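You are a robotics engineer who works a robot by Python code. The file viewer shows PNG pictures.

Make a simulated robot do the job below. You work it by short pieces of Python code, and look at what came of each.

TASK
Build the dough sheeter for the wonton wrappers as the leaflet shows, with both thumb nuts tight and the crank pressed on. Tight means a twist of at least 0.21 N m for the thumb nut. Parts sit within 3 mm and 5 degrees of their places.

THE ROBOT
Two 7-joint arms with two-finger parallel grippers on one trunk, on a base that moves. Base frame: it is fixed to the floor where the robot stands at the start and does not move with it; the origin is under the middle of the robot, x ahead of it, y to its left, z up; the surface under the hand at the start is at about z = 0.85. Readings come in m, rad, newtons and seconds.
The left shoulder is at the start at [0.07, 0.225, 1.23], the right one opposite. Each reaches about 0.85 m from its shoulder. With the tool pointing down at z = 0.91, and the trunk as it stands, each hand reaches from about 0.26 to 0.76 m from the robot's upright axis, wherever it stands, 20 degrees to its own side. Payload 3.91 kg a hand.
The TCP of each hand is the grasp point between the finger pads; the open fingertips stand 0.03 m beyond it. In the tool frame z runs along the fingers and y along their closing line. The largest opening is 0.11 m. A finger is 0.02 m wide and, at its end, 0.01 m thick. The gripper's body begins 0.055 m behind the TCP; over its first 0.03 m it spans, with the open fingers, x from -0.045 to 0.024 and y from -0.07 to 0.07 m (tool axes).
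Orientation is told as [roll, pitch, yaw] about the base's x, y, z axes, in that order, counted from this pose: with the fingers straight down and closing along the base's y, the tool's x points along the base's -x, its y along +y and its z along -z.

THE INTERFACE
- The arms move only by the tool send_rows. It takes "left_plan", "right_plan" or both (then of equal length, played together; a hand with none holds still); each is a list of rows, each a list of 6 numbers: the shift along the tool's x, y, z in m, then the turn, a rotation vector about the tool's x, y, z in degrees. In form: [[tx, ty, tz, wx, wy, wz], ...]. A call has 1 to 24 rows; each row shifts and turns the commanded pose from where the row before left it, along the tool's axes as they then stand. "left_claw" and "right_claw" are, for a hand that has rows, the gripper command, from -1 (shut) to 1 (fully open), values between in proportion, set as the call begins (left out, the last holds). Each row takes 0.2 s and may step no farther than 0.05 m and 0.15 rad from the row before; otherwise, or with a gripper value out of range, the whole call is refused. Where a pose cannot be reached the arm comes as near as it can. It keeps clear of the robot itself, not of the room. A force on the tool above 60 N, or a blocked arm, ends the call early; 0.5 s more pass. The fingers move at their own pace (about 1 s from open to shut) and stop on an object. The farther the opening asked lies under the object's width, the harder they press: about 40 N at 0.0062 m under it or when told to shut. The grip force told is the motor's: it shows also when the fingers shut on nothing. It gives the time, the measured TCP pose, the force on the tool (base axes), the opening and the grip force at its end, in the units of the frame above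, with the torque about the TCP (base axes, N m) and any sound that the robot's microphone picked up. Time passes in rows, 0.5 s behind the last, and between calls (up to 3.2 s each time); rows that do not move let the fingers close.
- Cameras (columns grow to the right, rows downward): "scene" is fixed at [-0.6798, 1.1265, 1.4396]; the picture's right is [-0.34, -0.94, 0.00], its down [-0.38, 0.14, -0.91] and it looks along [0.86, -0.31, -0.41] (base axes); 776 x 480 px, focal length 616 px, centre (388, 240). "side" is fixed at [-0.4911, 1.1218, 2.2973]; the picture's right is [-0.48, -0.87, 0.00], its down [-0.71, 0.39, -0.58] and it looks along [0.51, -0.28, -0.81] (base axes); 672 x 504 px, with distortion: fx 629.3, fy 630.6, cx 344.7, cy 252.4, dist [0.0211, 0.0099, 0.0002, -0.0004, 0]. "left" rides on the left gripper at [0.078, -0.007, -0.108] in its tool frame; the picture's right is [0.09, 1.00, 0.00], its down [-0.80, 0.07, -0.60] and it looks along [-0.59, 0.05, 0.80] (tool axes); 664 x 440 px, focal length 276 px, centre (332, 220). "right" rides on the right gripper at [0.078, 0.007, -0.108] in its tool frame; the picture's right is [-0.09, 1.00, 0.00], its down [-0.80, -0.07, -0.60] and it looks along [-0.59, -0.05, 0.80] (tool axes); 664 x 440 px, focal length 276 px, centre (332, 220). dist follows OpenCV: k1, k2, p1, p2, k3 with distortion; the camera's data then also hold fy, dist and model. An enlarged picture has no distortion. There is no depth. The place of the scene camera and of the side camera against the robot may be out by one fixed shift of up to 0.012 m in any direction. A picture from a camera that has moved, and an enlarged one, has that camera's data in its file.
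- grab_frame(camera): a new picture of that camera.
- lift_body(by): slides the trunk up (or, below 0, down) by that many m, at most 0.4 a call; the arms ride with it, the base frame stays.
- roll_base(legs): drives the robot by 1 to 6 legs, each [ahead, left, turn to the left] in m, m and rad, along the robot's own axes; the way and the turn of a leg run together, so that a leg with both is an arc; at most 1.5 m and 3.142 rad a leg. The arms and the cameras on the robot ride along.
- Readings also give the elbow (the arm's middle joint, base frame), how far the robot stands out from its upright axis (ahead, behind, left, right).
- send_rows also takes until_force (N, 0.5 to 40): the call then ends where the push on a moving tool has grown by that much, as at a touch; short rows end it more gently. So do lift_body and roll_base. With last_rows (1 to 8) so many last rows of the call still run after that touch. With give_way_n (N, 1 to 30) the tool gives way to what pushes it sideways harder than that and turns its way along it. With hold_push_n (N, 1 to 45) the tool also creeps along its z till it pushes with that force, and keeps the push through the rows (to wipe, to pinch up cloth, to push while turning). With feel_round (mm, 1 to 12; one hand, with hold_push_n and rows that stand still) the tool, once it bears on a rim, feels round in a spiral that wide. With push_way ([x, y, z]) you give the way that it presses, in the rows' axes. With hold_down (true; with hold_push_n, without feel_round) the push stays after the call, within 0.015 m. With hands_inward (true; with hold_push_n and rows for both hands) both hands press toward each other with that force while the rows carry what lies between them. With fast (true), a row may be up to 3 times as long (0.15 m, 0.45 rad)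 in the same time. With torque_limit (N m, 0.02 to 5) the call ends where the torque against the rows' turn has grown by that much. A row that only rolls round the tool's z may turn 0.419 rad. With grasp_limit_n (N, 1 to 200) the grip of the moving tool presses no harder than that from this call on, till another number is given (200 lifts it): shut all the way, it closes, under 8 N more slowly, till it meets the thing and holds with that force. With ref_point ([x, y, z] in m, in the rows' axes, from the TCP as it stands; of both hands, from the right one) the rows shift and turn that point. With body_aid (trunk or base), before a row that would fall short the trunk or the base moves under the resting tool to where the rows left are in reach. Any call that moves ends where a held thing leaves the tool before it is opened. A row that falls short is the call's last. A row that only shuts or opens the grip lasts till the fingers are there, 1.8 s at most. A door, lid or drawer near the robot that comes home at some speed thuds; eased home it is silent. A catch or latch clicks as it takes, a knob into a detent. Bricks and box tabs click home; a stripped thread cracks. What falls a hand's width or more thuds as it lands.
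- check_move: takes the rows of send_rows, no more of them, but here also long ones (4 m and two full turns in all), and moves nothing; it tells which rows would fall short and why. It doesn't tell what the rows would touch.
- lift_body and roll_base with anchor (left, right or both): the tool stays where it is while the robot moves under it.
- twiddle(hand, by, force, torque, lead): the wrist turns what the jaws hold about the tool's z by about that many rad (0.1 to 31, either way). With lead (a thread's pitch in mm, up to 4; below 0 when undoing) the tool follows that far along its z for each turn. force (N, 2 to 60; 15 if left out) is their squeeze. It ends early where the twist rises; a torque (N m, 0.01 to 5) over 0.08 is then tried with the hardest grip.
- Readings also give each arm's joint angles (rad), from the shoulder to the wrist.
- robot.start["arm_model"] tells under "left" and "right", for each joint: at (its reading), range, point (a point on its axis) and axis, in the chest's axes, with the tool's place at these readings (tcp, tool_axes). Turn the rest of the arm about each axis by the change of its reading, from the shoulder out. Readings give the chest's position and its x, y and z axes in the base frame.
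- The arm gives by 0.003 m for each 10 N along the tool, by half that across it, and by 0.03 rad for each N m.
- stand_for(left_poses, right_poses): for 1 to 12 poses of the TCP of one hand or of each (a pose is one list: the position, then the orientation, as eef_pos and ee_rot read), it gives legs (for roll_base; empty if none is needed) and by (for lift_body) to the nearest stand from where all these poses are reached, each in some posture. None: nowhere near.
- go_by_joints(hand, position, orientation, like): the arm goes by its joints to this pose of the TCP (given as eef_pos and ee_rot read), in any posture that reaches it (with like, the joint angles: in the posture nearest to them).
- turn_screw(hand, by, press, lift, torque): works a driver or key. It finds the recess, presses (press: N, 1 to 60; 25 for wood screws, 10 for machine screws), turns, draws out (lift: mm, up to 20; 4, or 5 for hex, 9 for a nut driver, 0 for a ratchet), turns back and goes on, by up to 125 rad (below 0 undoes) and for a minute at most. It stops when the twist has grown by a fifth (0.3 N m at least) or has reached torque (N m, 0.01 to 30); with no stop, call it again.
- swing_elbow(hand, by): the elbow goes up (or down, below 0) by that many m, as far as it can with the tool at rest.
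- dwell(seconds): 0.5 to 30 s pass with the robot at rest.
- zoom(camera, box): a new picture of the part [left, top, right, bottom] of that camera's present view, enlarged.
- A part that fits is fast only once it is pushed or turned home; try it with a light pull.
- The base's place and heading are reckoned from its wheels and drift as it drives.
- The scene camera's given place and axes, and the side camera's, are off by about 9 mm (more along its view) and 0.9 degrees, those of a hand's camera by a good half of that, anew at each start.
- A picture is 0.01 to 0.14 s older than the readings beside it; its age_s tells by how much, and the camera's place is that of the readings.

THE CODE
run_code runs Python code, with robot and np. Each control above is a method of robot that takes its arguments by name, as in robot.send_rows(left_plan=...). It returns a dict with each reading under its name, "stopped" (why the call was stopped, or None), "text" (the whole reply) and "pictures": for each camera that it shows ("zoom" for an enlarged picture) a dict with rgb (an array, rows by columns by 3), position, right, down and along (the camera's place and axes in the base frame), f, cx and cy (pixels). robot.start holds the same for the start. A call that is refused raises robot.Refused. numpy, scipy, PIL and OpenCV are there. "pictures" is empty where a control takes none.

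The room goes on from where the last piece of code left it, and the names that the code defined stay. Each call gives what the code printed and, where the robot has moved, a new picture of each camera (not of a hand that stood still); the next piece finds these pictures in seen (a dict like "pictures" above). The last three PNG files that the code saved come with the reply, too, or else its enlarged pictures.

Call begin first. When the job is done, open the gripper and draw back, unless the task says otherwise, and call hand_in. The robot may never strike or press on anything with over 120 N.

Request:
begin()

```text
The code runs in /workdir/runs/start0.
time: 0.0
left_eef_pos: [0.2877, 0.3865, 1.2102]
left_ee_rot: [0.0, 0.002, 0.001]
left_force: [0.0, -0.3, 0.7]
left_wrist_torque: [0.01, -0.02, 0.02]
left_grip_width: 0.1102
left_grip_force: 0.1
left_joint angles: [0.452, 2.459, -0.04, 2.183, -1.463, 0.941, 2.004]
left_elbow: [-0.0152, 0.4138, 1.4497]
right_eef_pos: [0.44, 0.0666, 1.2316]
right_ee_rot: [-0.001, 0.001, 0.0]
right_force: [0.4, 0.0, -0.4]
right_wrist_torque: [0.0, 0.0, 0.01]
right_grip_width: 0.1101
right_grip_force: 0.0
right_joint angles: [2.742, -0.126, -2.241, 1.473, -0.766, 1.227, -2.995]
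right_elbow: [0.1963, -0.1728, 1.4994]
trunk travel left (down, up): [-0.725, 0.215]
robot x, y, heading: [0.0023, -0.0021, 0.0]
stands out: [0.484, 0.265, 0.495, 0.284]
chest position: [0.0029, 0.0022, 1.2299]
chest axes: [[1.0, 0.0, -0.0025], [0.0, 1.0, -0.0019], [0.0025, 0.0019, 1.0]]
at 0 s; pictures: scene, right, left, side
```

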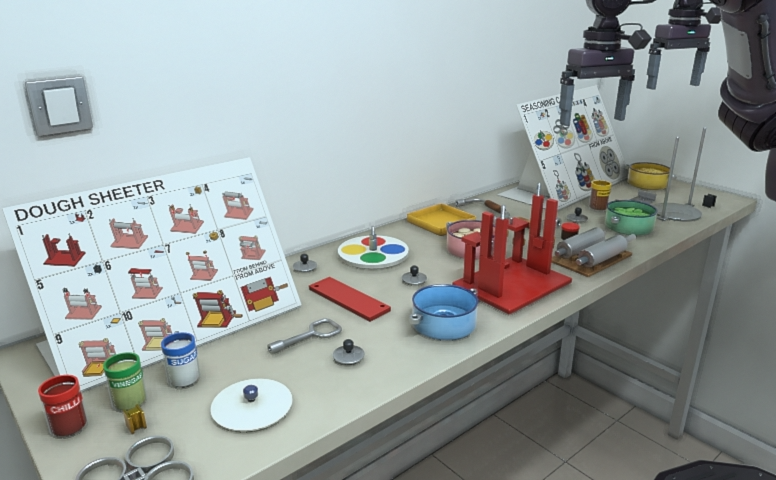

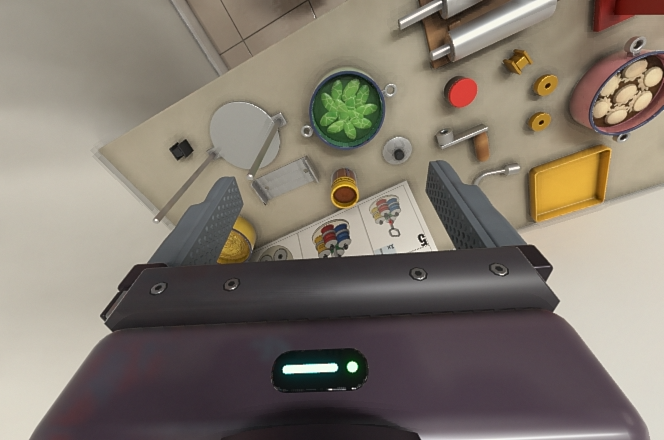

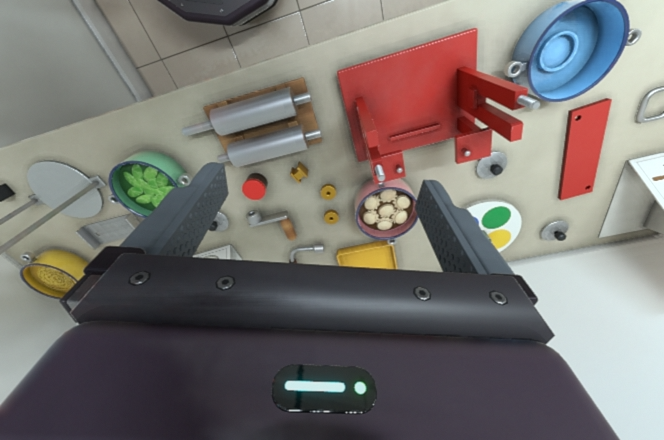

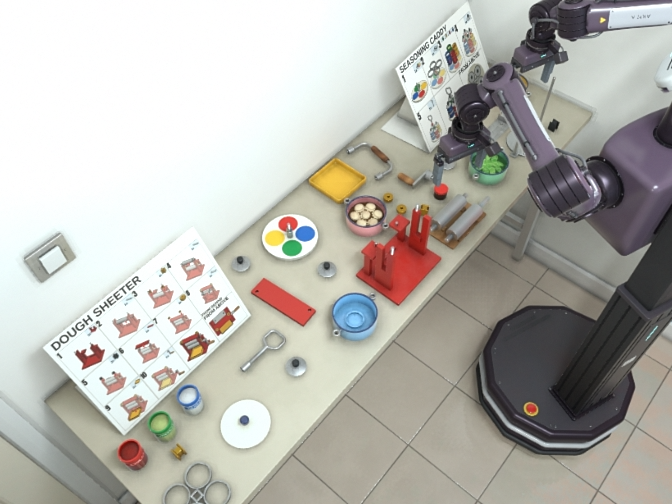

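```python
from PIL import Image
import json
def save(p,name):
    Image.fromarray(np.asarray(p['rgb']).astype(np.uint8)).save(name)
r=robot.zoom(camera='scene',box=[0,150,310,400])
p=r['pictures']['zoom']; print(p['rgb'].shape, {k:v for k,v in p.items() if k!='rgb'})
save(p,'leaf.png')
print(robot.start.keys())
print(robot.start['arm_model'])
```

```text
(480, 776, 3) {'position': array([-0.6798,  1.1265,  1.4396]), 'right': array([-0.3425, -0.9395,  0.    ]), 'down': array([-0.3833,  0.1398, -0.913 ]), 'along': array([ 0.8578, -0.3127, -0.408 ]), 'f': 1182.0, 'cx': 745.0, 'cy': 172.8, 'age_s': 0.054}
dict_keys(['stopped', 'text', 'time', 'left_eef_pos', 'left_ee_rot', 'left_force', 'left_wrist_torque', 'left_grip_width', 'left_grip_force', 'left_joint angles', 'left_elbow', 'right_eef_pos', 'right_ee_rot', 'right_force', 'right_wrist_torque', 'right_grip_width', 'right_grip_force', 'right_joint angles', 'right_elbow', 'trunk travel left (down, up)', 'robot x, y, heading', 'stands out', 'chest position', 'chest axes', 'pictures', 'arm_model'])
{'left': {'at': [0.45274, 2.45865, -0.04014, 2.18376, -1.46293, 0.94073, 2.00329], 'range': [[-1.15192, 2.96706], [-0.40143, 2.56563], [-2.56563, 2.56563], [0.03491, 2.51327], [-1.46608, 1.46608], [-2.00713, 2.00713], [-3.00197, 3.00197]], 'point': [[0.0669, 0.1526, 0.0007], [0.0669, 0.2226, 0.0008], [0.0362, 0.2793, 0.0636], [-0.0172, 0.4121, 0.2185], [0.2553, 0.3266, 0.2174], [0.2809, 0.3817, 0.1735], [0.2811, 0.3819, 0.1185]], 'axis': [[0.0, -1.0, -0.0019], [0.8981, -0.0009, 0.4397], [0.3411, -0.6298, -0.6979], [0.2413, 0.7762, -0.5825], [-0.2437, -0.5325, -0.8106], [-0.9079, 0.4192, -0.0024], [-0.004, -0.0029, 1.0]], 'slides': [False, False, False, False, False, False, False], 'tcp': [0.2817, 0.3823, -0.0165], 'tool_axes': [[-1.0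, 0.0001, -0.004], [0.0001, 1.0, 0.0029], [0.004, 0.0029, -1.0]]}, 'right': {'at': [2.74226, -0.12636, -2.24188, 1.47253, -0.76568, 1.22766, -2.99411], 'range': [[-1.15192, 2.96706], [-0.40143, 2.56563], [-2.56563, 2.56563], [0.03491, 2.51327], [-1.46608, 1.46608], [-2.00713, 2.00713], [-3.00197, 3.00197]], 'point': [[0.0669, -0.1574, 0.0001], [0.0669, -0.2274, -0.0001], [0.1014, -0.2162, 0.0823], [0.1926, -0.1746, 0.2679], [0.3618, 0.0504, 0.2188], [0.4317, 0.0609, 0.1939], [0.4319, 0.061, 0.1389]], 'axis': [[0.0, -1.0, -0.0019], [0.9223, 0.0008, -0.3864], [0.3833, 0.1242, 0.9152], [-0.7526, 0.6164, 0.2316], [0.329, 0.0473, 0.9432], [-0.1473, 0.9891, 0.0017], [0.0041, 0.0023, -1.0]], 'slides': [False, False, False, False, False, False, False], 'tcp': [0.4325, 0.0613, 0.0039], 'tool_axes': [[-1.0, -0.0003, -0.0041], [-0.0004, 1.0, 0.0023], [0.0041, 0.0023, -1.0]]}}
at 0 s; pictures: leaf.png
```

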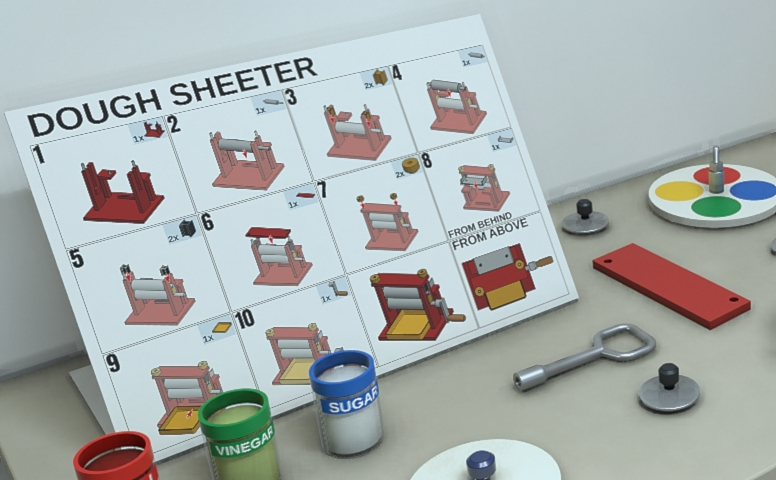

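```python
for i,b in enumerate([[5,200,135,290],[120,170,260,270],[30,255,160,345]]):
    r=robot.zoom(camera='scene',box=b); save(r['pictures']['zoom'],f'z{i}.png')
```

```text
at 0 s; pictures: z0.png, z1.png, z2.png
```

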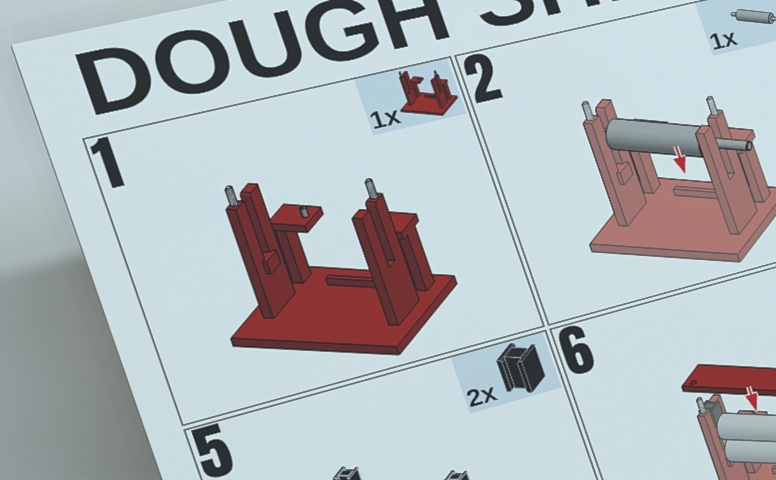

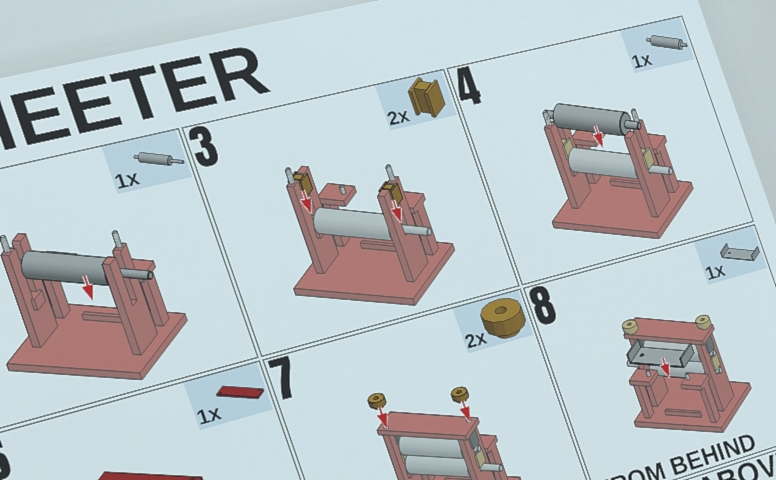

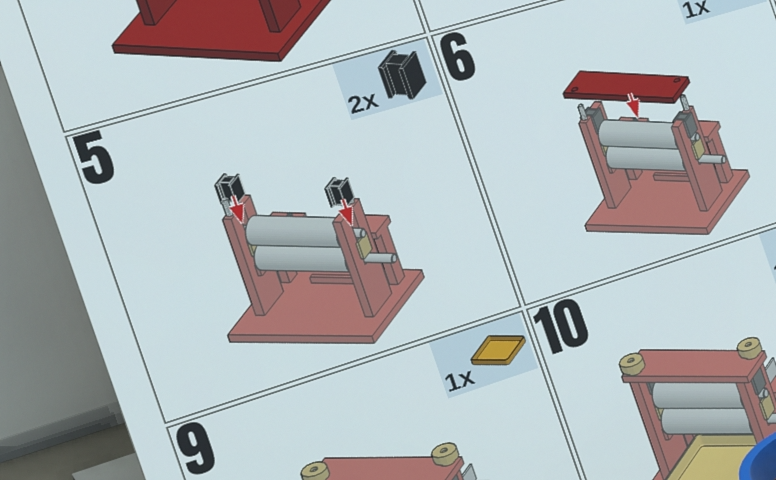

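```python
for i,b in enumerate([[170,215,300,295],[170,265,300,345],[60,305,190,385]]):
    r=robot.zoom(camera='scene',box=b); save(r['pictures']['zoom'],f'z{i}.png')
```

```text
at 0 s; pictures: z0.png, z1.png, z2.png
```

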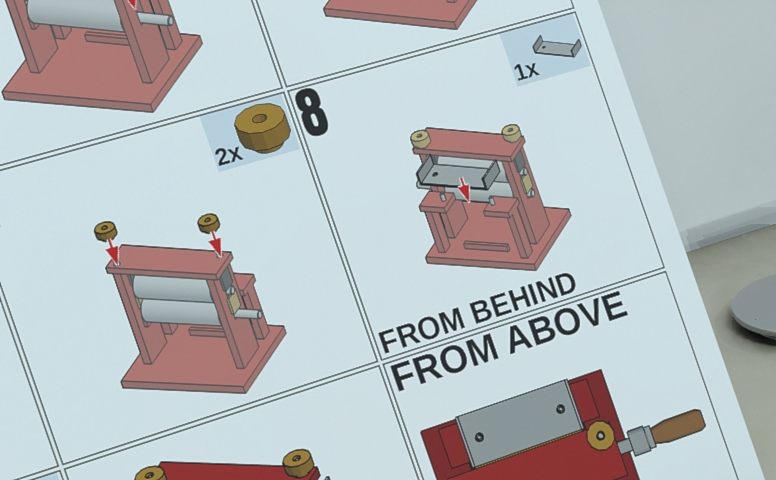

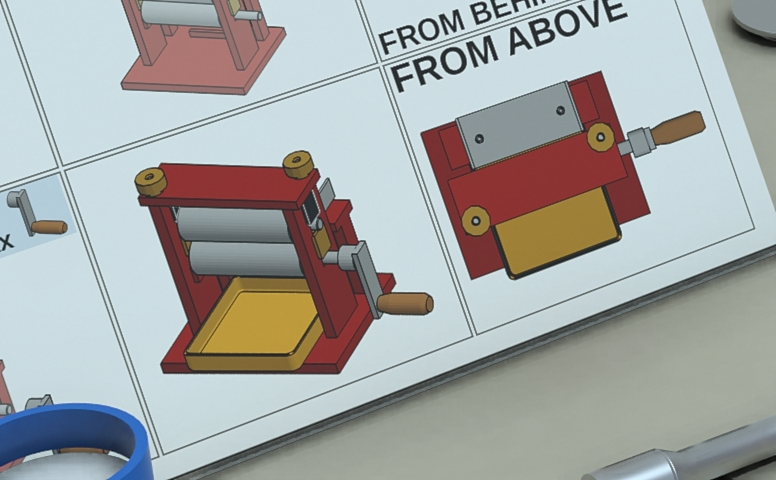

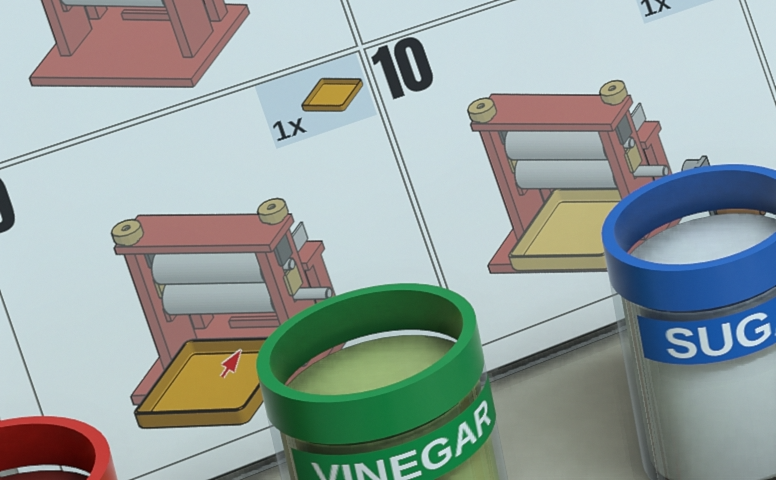

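```python
for i,(c,b) in enumerate([('scene',[430,170,660,320]),('side',[330,130,500,310]),('left',[170,20,560,280])]):
    r=robot.zoom(camera=c,box=b); save(r['pictures']['zoom'],f'z{i}.png')
```

```text
at 0 s; pictures: z0.png, z1.png, z2.png
```

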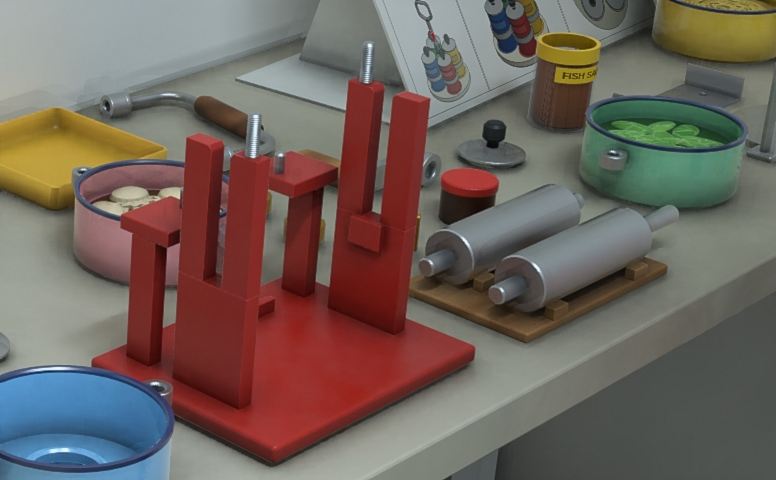

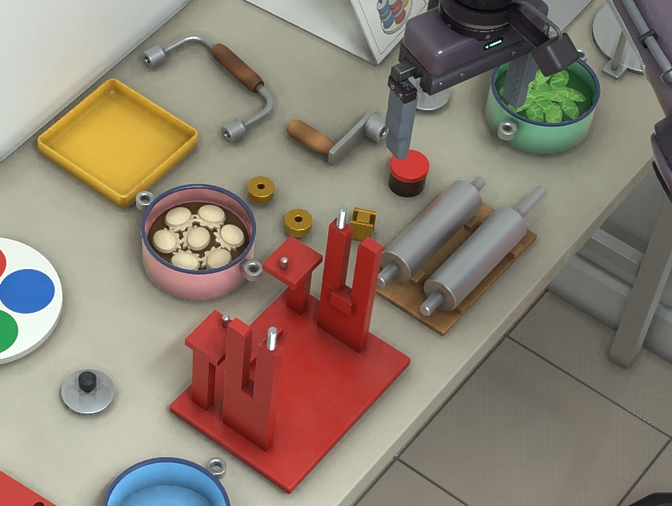

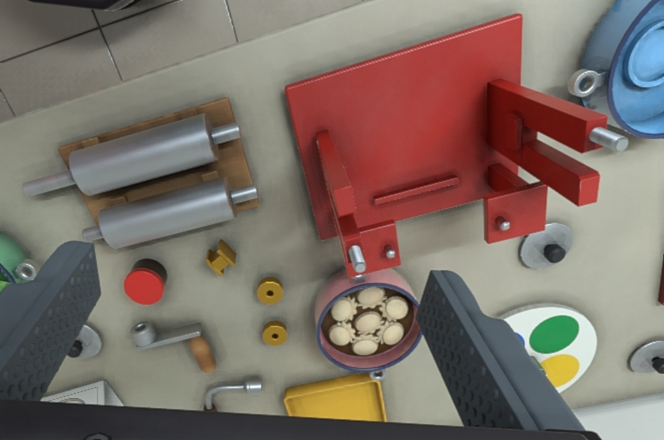

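```python
for i,(c,b) in enumerate([('right',[390,0,664,230]),('right',[130,60,400,240]),('side',[100,370,280,504])]):
    r=robot.zoom(camera=c,box=b); save(r['pictures']['zoom'],f'z{i}.png')
```

```text
at 0 s; pictures: z0.png, z1.png, z2.png
```

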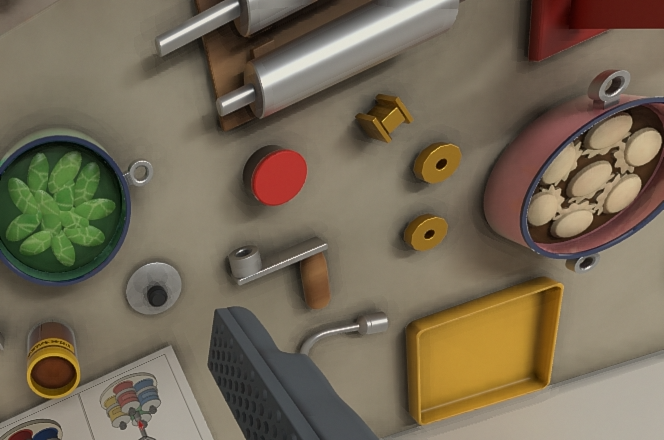

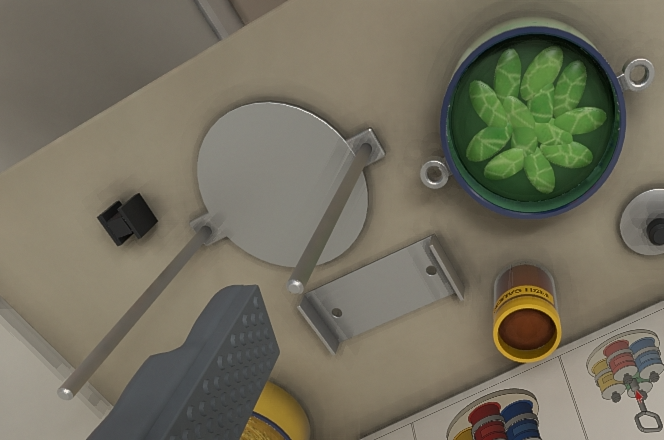

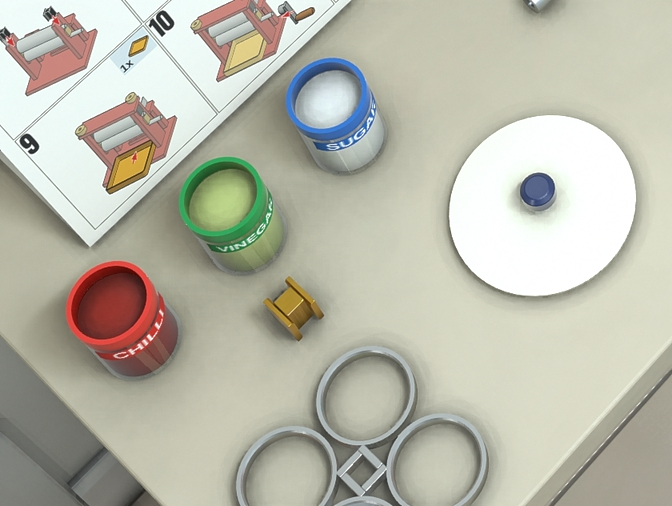

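```python
from scipy.spatial.transform import Rotation as Rot
import cv2
R0=np.diag([-1.,1,-1])
def Rof(rpy): return Rot.from_euler('xyz',rpy).as_matrix()@R0
def rpyof(R): return Rot.from_matrix(R@R0).as_euler('xyz')
def ray(p,u,v):
    if 'dist' in p and p.get('dist') is not None:
        K=np.array([[p['f'],0,p['cx']],[0,p['fy'],p['cy']],[0,0,1]])
        x,y=cv2.undistortPoints(np.array([[[u,v]]],float),K,np.array(p['dist']))[0,0]
    else:
        x=(u-p['cx'])/p['f']; y=(v-p['cy'])/p['f']
    d=np.array(p['along'])+x*np.array(p['right'])+y*np.array(p['down'])
    return np.array(p['position'],float),d/np.linalg.norm(d)
def onz(p,u,v,z):
    o,d=ray(p,u,v); return o+d*(z-o[2])/d[2]
def proj(p,X):
    X=np.array(X,float)-np.array(p['position']); z=X@np.array(p['along'])
    return np.stack([p['cx']+p['f']*(X@np.array(p['right']))/z,p['cy']+p['f']*(X@np.array(p['down']))/z],-1)
def tri(rays):
    A=np.zeros((3,3));b=np.zeros(3)
    for o,d in rays:
        M=np.eye(3)-np.outer(d,d);A+=M;b+=M@o
    X=np.linalg.solve(A,b)
    return X,[float(np.linalg.norm(np.cross(X-o,d))) for o,d in rays]
np.set_printoptions(precision=4,suppress=True,linewidth=160)
S0=robot.start['pictures']
for c in S0: print(c,{k:v for k,v in S0[c].items() if k!='rgb'})
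for n,(u,v) in dict(tl=(155,96),tr=(380,22),fr0=(338,71),fr1=(476,30),nut1=(328,191),nut2=(331,217),crank=(254,217),brass=(299,173)).items():
    print(n,onz(S0['left'],u,v,0.86))
for n,(u,v) in dict(corner=(93,152),black=(181,150),plate=(286,181),nut1=(546,84),nut2=(541,122),brass=(517,62),tray=(570,184)).items():
    print(n,onz(S0['right'],u,v,0.86))
for n,(u,v) in dict(brass2=(180,451),bar=(283,302),leaf=(125,437),leaf2=(251,316),nut1=(402,209),nut2=(388,198),black=(553,125),corner=(595,113),cornerL=(46,400),edge=(268,500)).items():
    print(n,onz(S0['side'],u,v,0.86))
for i,(c,b) in enumerate([('scene',[560,110,776,250]),('scene',[0,330,240,480]),('side',[440,40,620,200])]):
    r=robot.zoom(camera=c,box=b); save(r['pictures']['zoom'],f'z{i}.png')
```

```text
scene {'position': array([-0.6798,  1.1265,  1.4396]), 'right': array([-0.3425, -0.9395,  0.    ]), 'down': array([-0.3833,  0.1398, -0.913 ]), 'along': array([ 0.8578, -0.3127, -0.408 ]), 'f': 615.6, 'cx': 388.0, 'cy': 240.0, 'age_s': 0.054}
right {'position': array([0.3611, 0.0718, 1.3398]), 'right': array([ 0.0874,  0.9962, -0.0012]), 'down': array([ 0.8017, -0.0696,  0.5937]), 'along': array([ 0.5914, -0.0529, -0.8047]), 'f': 276.5, 'cx': 332.0, 'cy': 220.0, 'age_s': 0.034}
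left {'position': array([0.2107, 0.3811, 1.3168]), 'right': array([-0.0875,  0.9961, -0.0028]), 'down': array([0.8014, 0.0721, 0.5937]), 'along': array([ 0.5917,  0.0498, -0.8047]), 'f': 276.5, 'cx': 332.0, 'cy': 220.0, 'age_s': 0.037}
side {'position': array([-0.4911,  1.1218,  2.2973]), 'right': array([-0.4849, -0.8746,  0.    ]), 'down': array([-0.7108,  0.3941, -0.5826]), 'along': array([ 0.5095, -0.2825, -0.8128]), 'f': 629.3, 'cx': 344.7, 'cy': 252.4, 'fy': 630.6, 'dist': array([ 0.0211,  0.0099,  0.0002, -0.0004,  0.    ]), 'model': 'radial', 'age_s': 0.048}
tl [0.3339 0.1161 0.86  ]
tr [0.2117 0.4446 0.86  ]
fr0 [0.2748 0.3943 0.86  ]
fr1 [0.209  0.5764 0.86  ]
nut1 [0.4789 0.3958 0.86  ]
nut2 [0.5392 0.4067 0.86  ]
crank [0.5533 0.2503 0.86  ]
brass [0.4458 0.3401 0.86  ]
corner [ 0.5221 -0.3813  0.86  ]
black [ 0.5324 -0.2195  0.86  ]
plate [ 0.6116 -0.041   0.86  ]
nut1 [0.4768 0.4007 0.86  ]
nut2 [0.5374 0.4141 0.86  ]
brass [0.4415 0.3457 0.86  ]
tray [0.6666 0.5139 0.86  ]
brass2 [0.1051 1.2214 0.86  ]
bar [0.3478 0.8442 0.86  ]
leaf [0.1978 1.3207 0.86  ]
leaf2 [0.35  0.936 0.86 ]
nut1 [0.4655 0.3978 0.86  ]
nut2 [0.5219 0.4118 0.86  ]
black [ 0.5271 -0.2228  0.86  ]
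corner [ 0.5039 -0.3809  0.86  ]
cornerL [0.3772 1.4571 0.86  ]
edge [-0.09   1.091  0.86 ]
at 0 s; pictures: z0.png, z1.png, z2.png
```

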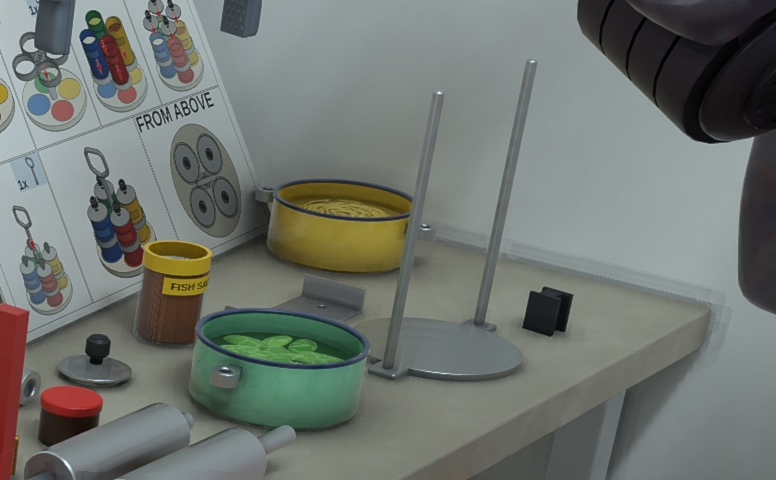

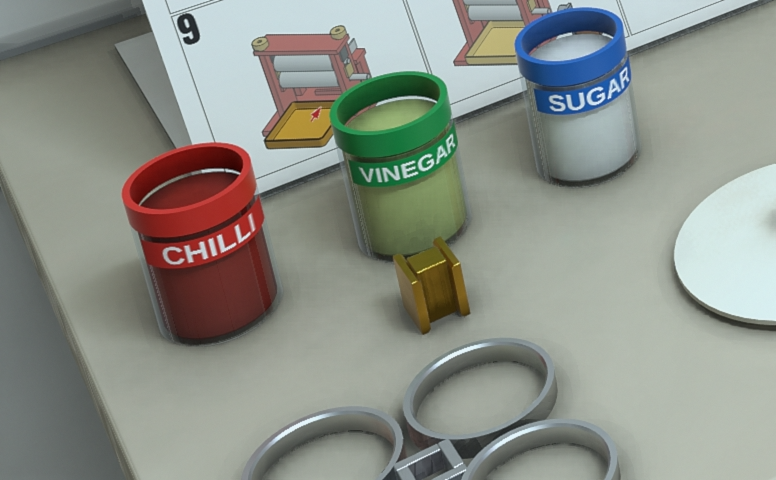

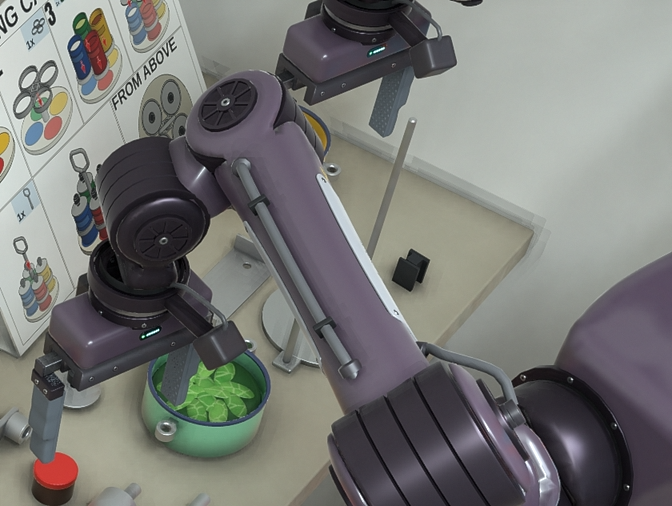

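```python
ST=dict(robot.start)
def upd(r):
    for k,v in r.items():
        if k not in('pictures',): ST[k]=v
    return r
def pose(h): return np.array(ST[h+'_eef_pos'],float),Rof(ST[h+'_ee_rot'])
def show(r,hs=('left','right')):
    s=f"t={r.get('time')} stop={r.get('stopped')}"
    for h in hs:
        s+=f"\n {h} p={np.array(r[h+'_eef_pos'])} rpy={np.degrees(r[h+'_ee_rot']).round(2)} F={np.array(r[h+'_force'])} T={np.array(r[h+'_wrist_torque'])} w={r[h+'_grip_width']} g={r[h+'_grip_force']}"
    for l in r['text'].split('\n'):
        if 'sound' in l or 'short' in l or 'click' in l or 'thud' in l: s+='\n '+l
    print(s)
def rows_between(p0,Ra,p1,Rb,step=0.03,ang=0.12,n=None):
    rv=Rot.from_matrix(Ra.T@Rb).as_rotvec()
    if n is None: n=max(1,int(np.ceil(np.linalg.norm(p1-p0)/step-1e-6)),int(np.ceil(np.linalg.norm(rv)/ang-1e-6)))
    rows=[];R=Ra
    for i in range(n):
        rows.append([float(x) for x in list(R.T@(p1-p0)/n)+list(np.degrees(rv/n))])
        R=R@Rot.from_rotvec(rv/n).as_matrix()
    return rows
r=upd(robot.roll_base(legs=[[0,0,0.358]])); print(r['text'])
```

```text
time: 1.7
left_eef_pos: [0.1274, 0.4642, 1.2097]
left_ee_rot: [-0.002, 0.001, 0.372]
left_force: [-0.4, 0.0, 0.5]
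left_wrist_torque: [0.02, 0.0, 0.0]
left_grip_width: 0.1102
left_grip_force: 0.1
left_joint angles: [0.452, 2.459, -0.038, 2.183, -1.463, 0.942, 2.004]
left_elbow: [-0.1629, 0.3813, 1.4473]
right_eef_pos: [0.3858, 0.2197, 1.2309]
right_ee_rot: [-0.002, 0.001, 0.372]
right_force: [-0.1, -0.3, 0.0]
right_wrist_torque: [0.03, 0.02, -0.01]
right_grip_width: 0.1101
right_grip_force: 0.1
right_joint angles: [2.742, -0.127, -2.243, 1.471, -0.764, 1.229, -2.995]
right_elbow: [0.2449, -0.0893, 1.4969]
trunk travel left (down, up): [-0.725, 0.215]
robot x, y, heading: [-0.0013, 0.0003, 0.372]
stands out: [0.485, 0.265, 0.494, 0.285]
chest position: [0.0026, 0.0027, 1.2299]
chest axes: [[0.9315, 0.3637, -0.0029], [-0.3637, 0.9315, -0.0014], [0.0022, 0.0024, 1.0]]
at 2 s; pictures: scene, right, left, side
```

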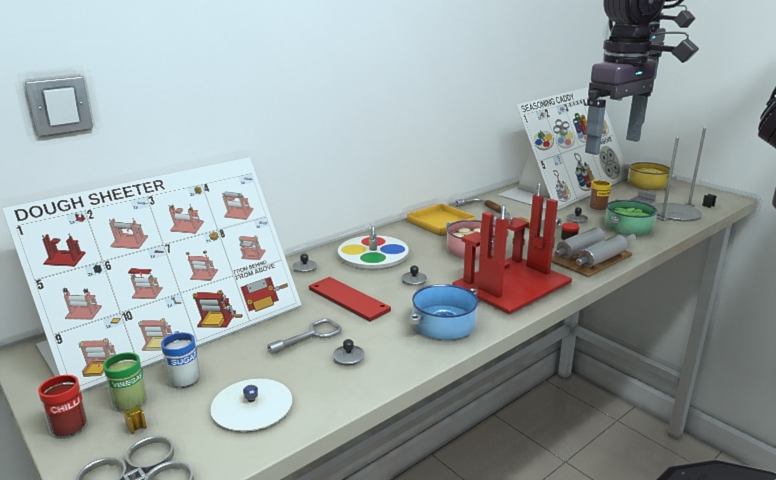

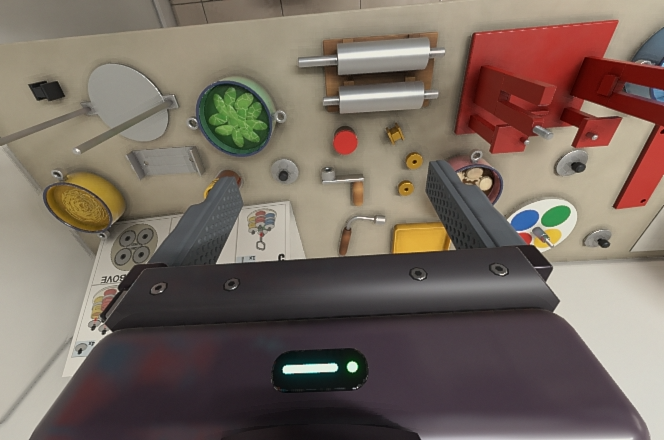

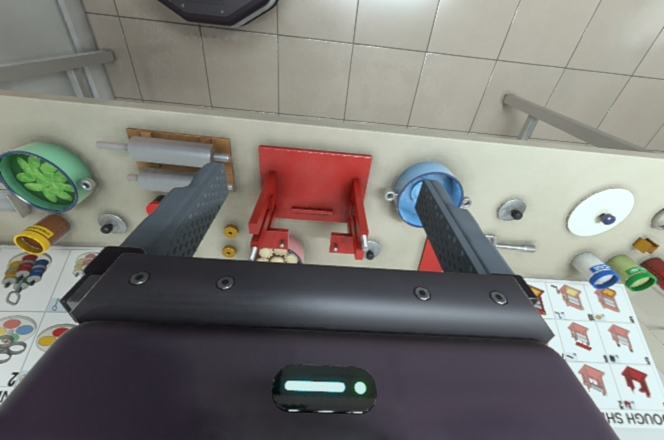

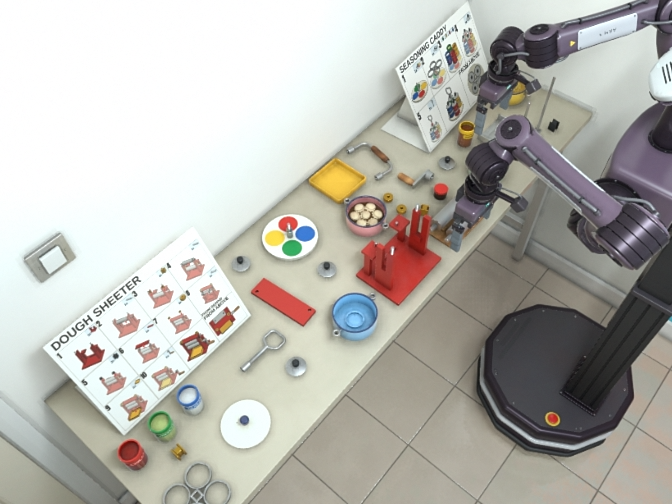

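```python
TH=0.36
RW=Rot.from_euler('z',TH).as_matrix()   # W -> base
def toW(p): return RW.T@np.array(p,float)
def toB(p): return RW@np.array(p,float)
def poseW(h):
    p,R=pose(h); return toW(p),RW.T@R
def camW(p):
    q=dict(p)
    for k in('position','right','down','along'): q[k]=toW(p[k])
    return q
def RD(yaw=0,pitch=0,roll=0): return Rof(np.radians([roll,pitch,yaw]))
def show(r,hs=('left','right')):
    s=f"t={r.get('time')} stop={r.get('stopped')}"
    for h in hs:
        R=RW.T@Rof(r[h+'_ee_rot'])
        s+=f"\n {h} pW={toW(r[h+'_eef_pos'])} rpyW={np.degrees(rpyof(R)).round(2)} F={toW(r[h+'_force']).round(1)} T={toW(r[h+'_wrist_torque']).round(2)} w={r[h+'_grip_width']} g={r[h+'_grip_force']} q={np.array(r[h+'_joint angles']).round(2)}"
    known=('time','left_','right_','trunk travel','robot x','stands out','chest')
    for l in r['text'].split('\n'):
        if l.strip() and not l.startswith(known): s+='\n >'+l
    print(s)
AM=robot.start['arm_model']
def fk_chest(h,q,allp=False):
    m=AM[h];R=np.eye(3);t=np.zeros(3);pts=[];axs=[]
    for i in range(7):
        a=np.array(m['axis'][i]);a=a/np.linalg.norm(a);p=np.array(m['point'][i])
        pts.append(R@p+t);axs.append(R@a)
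        Ri=Rot.from_rotvec(a*(q[i]-m['at'][i])).as_matrix()
        t=R@(p-Ri@p)+t;R=R@Ri
    P=R@np.array(m['tcp'])+t;Rt=R@np.array(m['tool_axes']).T
    return (P,Rt,np.array(pts),np.array(axs)) if allp else (P,Rt)
def chestW():
    return toW(ST['chest position']),RW.T@np.array(ST['chest axes'])
for h in('left','right'):
    P,Rt,pts,axs=fk_chest(h,ST[h+'_joint angles'],True)
    c,Rc=chestW(); print(c+Rc@P,c+Rc.T@P,poseW(h)[0]); 
    print(np.linalg.norm(np.diff(pts,axis=0),axis=1))
    P,Rt,pts,axs=fk_chest(h,np.zeros(7),True); print(P,Rt,pts,axs,sep='\n')
print(chestW())
```

```text
[0.4684 0.0971 1.2154] [-0.0423  0.4741  1.2129] [0.2828 0.3896 1.2097]
[0.07   0.09   0.2109 0.2856 0.075  0.055 ]
[ 0.0692  0.2242 -0.849 ]
[[-1.      0.0002  0.0027]
 [ 0.0002  1.      0.0019]
 [-0.0027  0.0019 -1.    ]]
[[ 0.0669  0.1526  0.0007]
 [ 0.0669  0.2226  0.0008]
 [ 0.0671  0.2227 -0.0892]
 [ 0.0877  0.2232 -0.2991]
 [ 0.0684  0.2237 -0.5841]
 [ 0.0686  0.2239 -0.659 ]
 [ 0.0687  0.2239 -0.714 ]]
[[ 0.     -1.     -0.0019]
 [ 1.     -0.0001  0.0025]
 [-0.0025 -0.0019  1.    ]
 [-0.     -1.     -0.0019]
 [ 1.     -0.0001  0.0025]
 [-0.0001 -1.     -0.0019]
 [-0.0027 -0.0019  1.    ]]
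[ 0.3663 -0.242   1.2351] [0.2842 0.3366 1.2326] [0.4385 0.0697 1.2309]
[0.07   0.09   0.2109 0.2858 0.0749 0.055 ]
[ 0.0691 -0.2258 -0.85  ]
[[-1.     -0.0001  0.0026]
 [ 0.      1.      0.0019]
 [-0.0026  0.0019 -1.    ]]
[[ 0.0669 -0.1574  0.0001]
 [ 0.0669 -0.2274  0.    ]
 [ 0.0671 -0.2272 -0.09  ]
 [ 0.0876 -0.2268 -0.2999]
 [ 0.0684 -0.2263 -0.5851]
 [ 0.0686 -0.2262 -0.66  ]
 [ 0.0687 -0.226  -0.715 ]]
[[ 0.     -1.     -0.0019]
 [-1.      0.0001 -0.0026]
 [ 0.0026  0.0018 -1.    ]
 [-0.0001 -1.     -0.0019]
 [-1.      0.0001 -0.0026]
 [ 0.     -1.     -0.0018]
 [ 0.0026  0.0019 -1.    ]]
(array([0.0034, 0.0016, 1.2299]), array([[ 0.7437,  0.6685, -0.0032],
       [-0.6685,  0.7437, -0.0003],
       [ 0.0022,  0.0024,  1.    ]]))
at 2 s; pictures: none, as the robot has not moved
```

```python
def chestW():
    return toW(ST['chest position']),RW.T@np.array(ST['chest axes']).T
def baseW():
    x,y,hd=ST['robot x, y, heading']; p=toW([x,y,0]); return np.array([p[0],p[1],hd-TH])
def drive_to(x,y,hd=0.0,**kw):
    b=baseW(); c,s=np.cos(b[2]),np.sin(b[2]); dx,dy=x-b[0],y-b[1]
    r=upd(robot.roll_base(legs=[[c*dx+s*dy,-s*dx+c*dy,hd-b[2]]],**kw)); print('base',baseW(),r['stopped']); return r
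r=drive_to(0.0,0.72); show(r)
```

```text
base [ 0.0046  0.7036 -0.005 ] None
t=6.4 stop=None
 left pW=[0.2945 1.0882 1.2111] rpyW=[-0.    0.06 -0.29] F=[ 0.5 -0.3 -0.9] T=[0.01 0.01 0.01] w=0.1102 g=0.1 q=[ 0.45  2.46 -0.04  2.18 -1.46  0.94  2.  ]
 right pW=[0.445  0.7667 1.2315] rpyW=[-0.17  0.06 -0.17] F=[-0.7 -0.7  0. ] T=[-0.02 -0.   -0.01] w=0.1101 g=0.0 q=[ 2.74 -0.13 -2.24  1.47 -0.77  1.23 -3.  ]
at 6 s; pictures: scene, right, left, side
```

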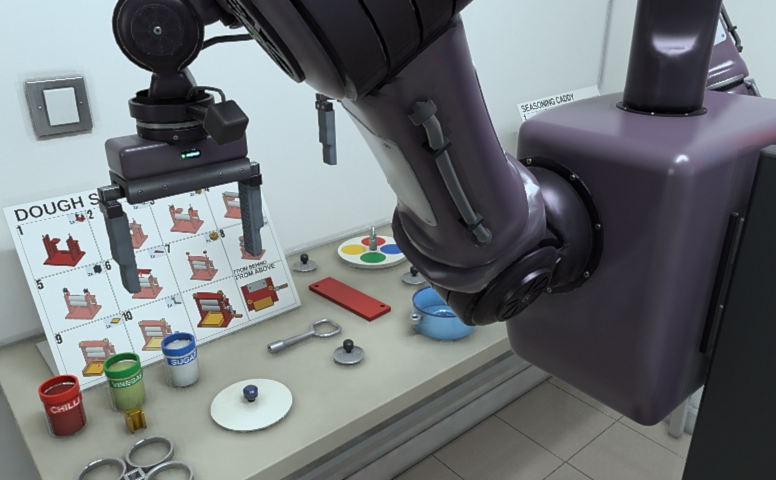

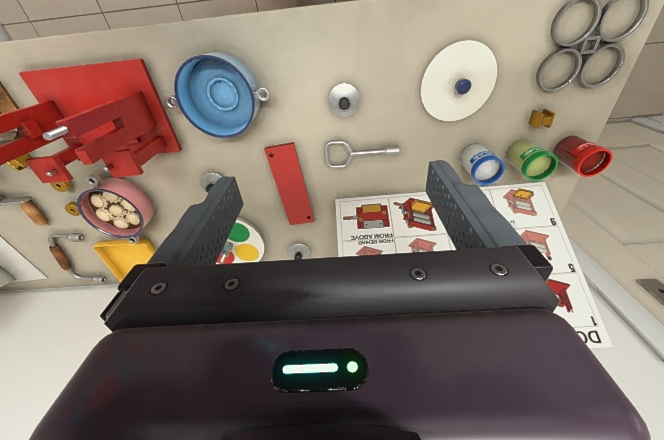

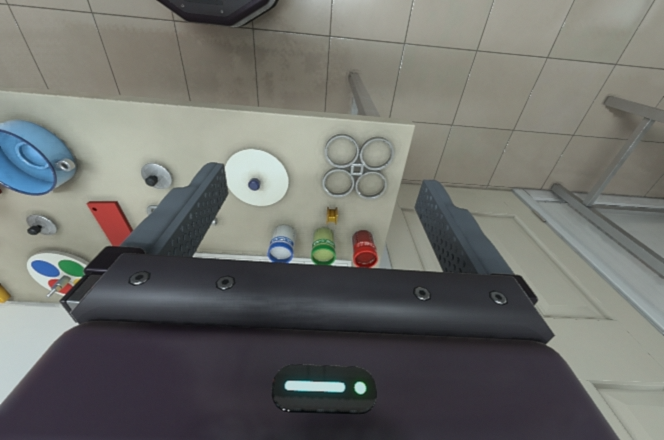

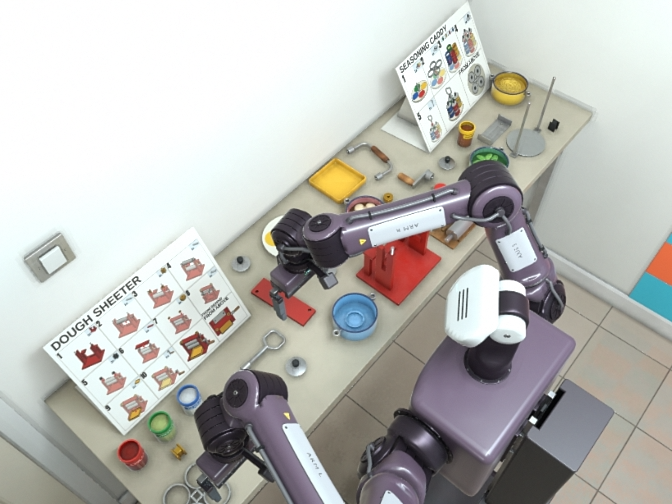

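```python
def Z(c,b,name=None):
    r=robot.zoom(camera=c,box=[float(x) for x in b]); p=r['pictures']['zoom']
    if name: save(p,name)
    return camW(p)
Z('left',[440,40,664,330],'z0.png');Z('side',[380,20,620,200],'z1.png');Z('right',[0,100,330,320],'z2.png')
```

```text
at 6 s; pictures: z0.png, z1.png, z2.png
```

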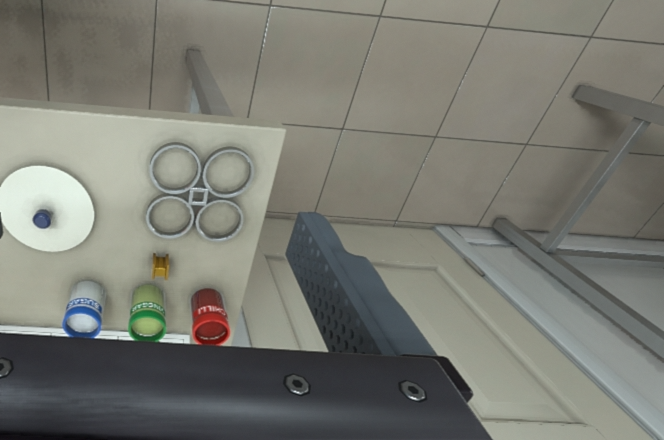

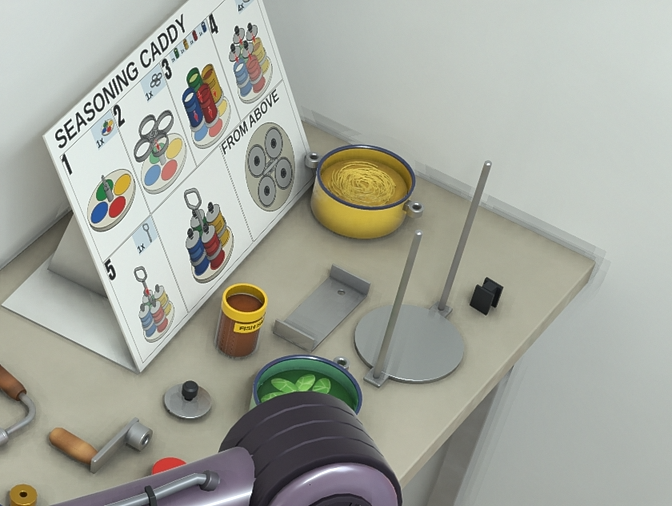

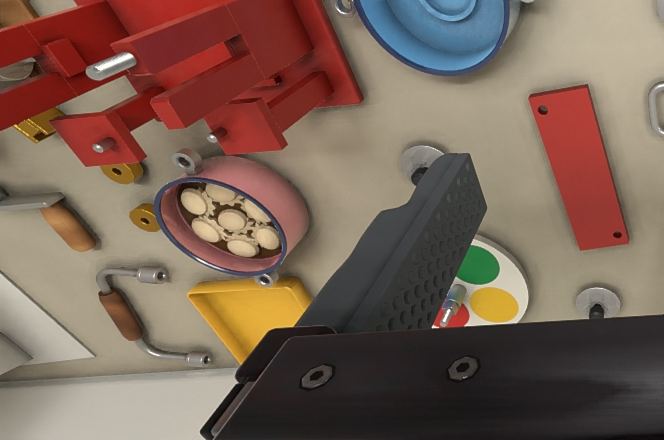

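```python
def plan(h,p,R,step=0.03,ang=0.12,n=None):
    p0,Ra=poseW(h)
    if p is None: p=p0
    if R is None: R=Ra
    return rows_between(p0,Ra,np.array(p,float),R,step,ang,n)
def chk(h,p,R):
    rows=plan(h,p,R,0.1,0.3); r=robot.check_move(**{h+'_plan':rows}); print(r['text']); return r
def mv(h,p=None,R=None,step=0.03,ang=0.12,claw=None,n=None,quiet=False,tail=0,**kw):
    rows=plan(h,p,R,step,ang,n)+[[0]*6]*tail
    for i in range(0,len(rows),24):
        a={h+'_plan':rows[i:i+24]}
        if claw is not None: a[h+'_claw']=claw
        r=upd(robot.send_rows(**a,**kw))
        if r['stopped']: break
    if not quiet: show(r,(h,))
    return r
p,R=poseW('left')
Rl=Rot.from_euler('z',80,degrees=True).as_matrix()@RD(0,-45)
print(Rl)
r=chk('left',[0.3,1.2,1.3],Rl)
print(onz(camW(seen['left']),555,188,0),onz(camW(seen['left']),607,102,0))
```

```text
[[-0.1228 -0.9848  0.1228]
 [-0.6964  0.1736  0.6964]
 [-0.7071  0.     -0.7071]]
left hand would fall short: row 4, 5, 6 (row 4: joint 2, 5 at its end (1 is at the shoulder); short by 0.018 m and 0.192 rad; the last pose is in reach with the trunk moved by 0.1 m; with body_aid the robot looks for a place from which the rows are in reach)
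[0.867  2.3604 0.    ] [0.4225 2.3446 0.    ]
at 6 s; pictures: scene, side
```

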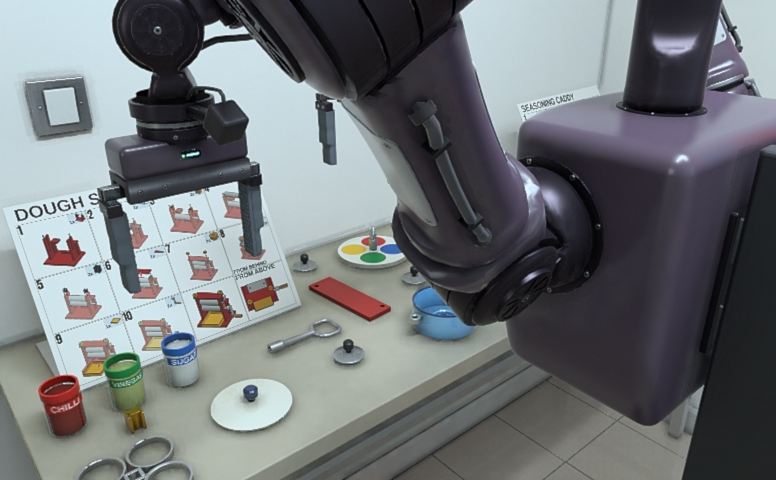

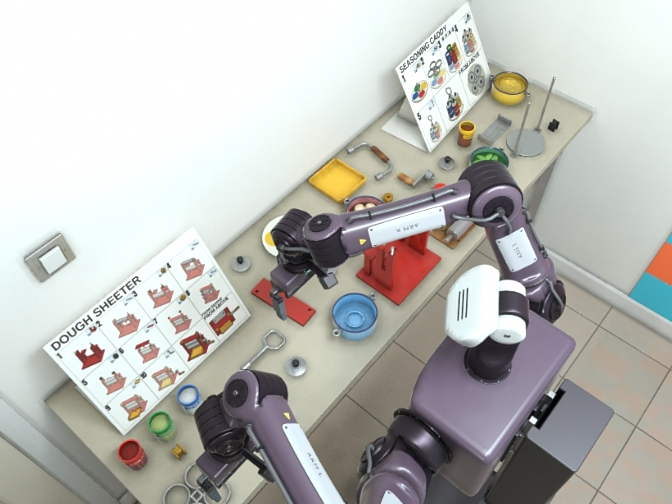

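```python
r=upd(robot.lift_body(by=0.15)); show(r)
for p,R in [([0.32,1.2,1.33],RD(0,0,45)),([0.32,1.25,1.33],RD(20,0,50)),([0.35,1.3,1.33],Rl)]:
    chk('left',p,R)
```

```text
t=8.8 stop=None
 left pW=[0.2949 1.0885 1.359 ] rpyW=[-0.06  0.06 -0.29] F=[ 0.  -0.2 -0.8] T=[-0.03 -0.03  0.02] w=0.1102 g=0.0 q=[ 0.46  2.46 -0.04  2.19 -1.46  0.94  2.  ]
 right pW=[0.446  0.7679 1.3799] rpyW=[-0.17  0.06 -0.17] F=[ 0.5 -0.3  0.3] T=[-0.01 -0.03 -0.01] w=0.1101 g=0.1 q=[ 2.74 -0.13 -2.24  1.47 -0.77  1.23 -3.  ]
left hand would fall short: row 3 (row 3: joint 2, 5 at its end (1 is at the shoulder); short by 0.009 m and 0.07 rad; the last pose is in reach with the trunk moved by 0.05 m; with body_aid the robot looks for a place from which the rows are in reach)
left hand would fall short: row 2, 3, 4 (row 2: joint 2, 5 at its end (1 is at the shoulder); short by 0.019 m and 0.122 rad; another posture of the arm reaches the last pose; with body_aid the robot looks for a place from which the rows are in reach)
left hand would fall short: row 6 (row 6: joint 5, 7 at its end (1 is at the shoulder); short by 0.034 m and 0.279 rad; another posture of the arm reaches the last pose; with body_aid the robot looks for a place from which the rows are in reach)
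at 9 s; pictures: scene, right, left, side
```

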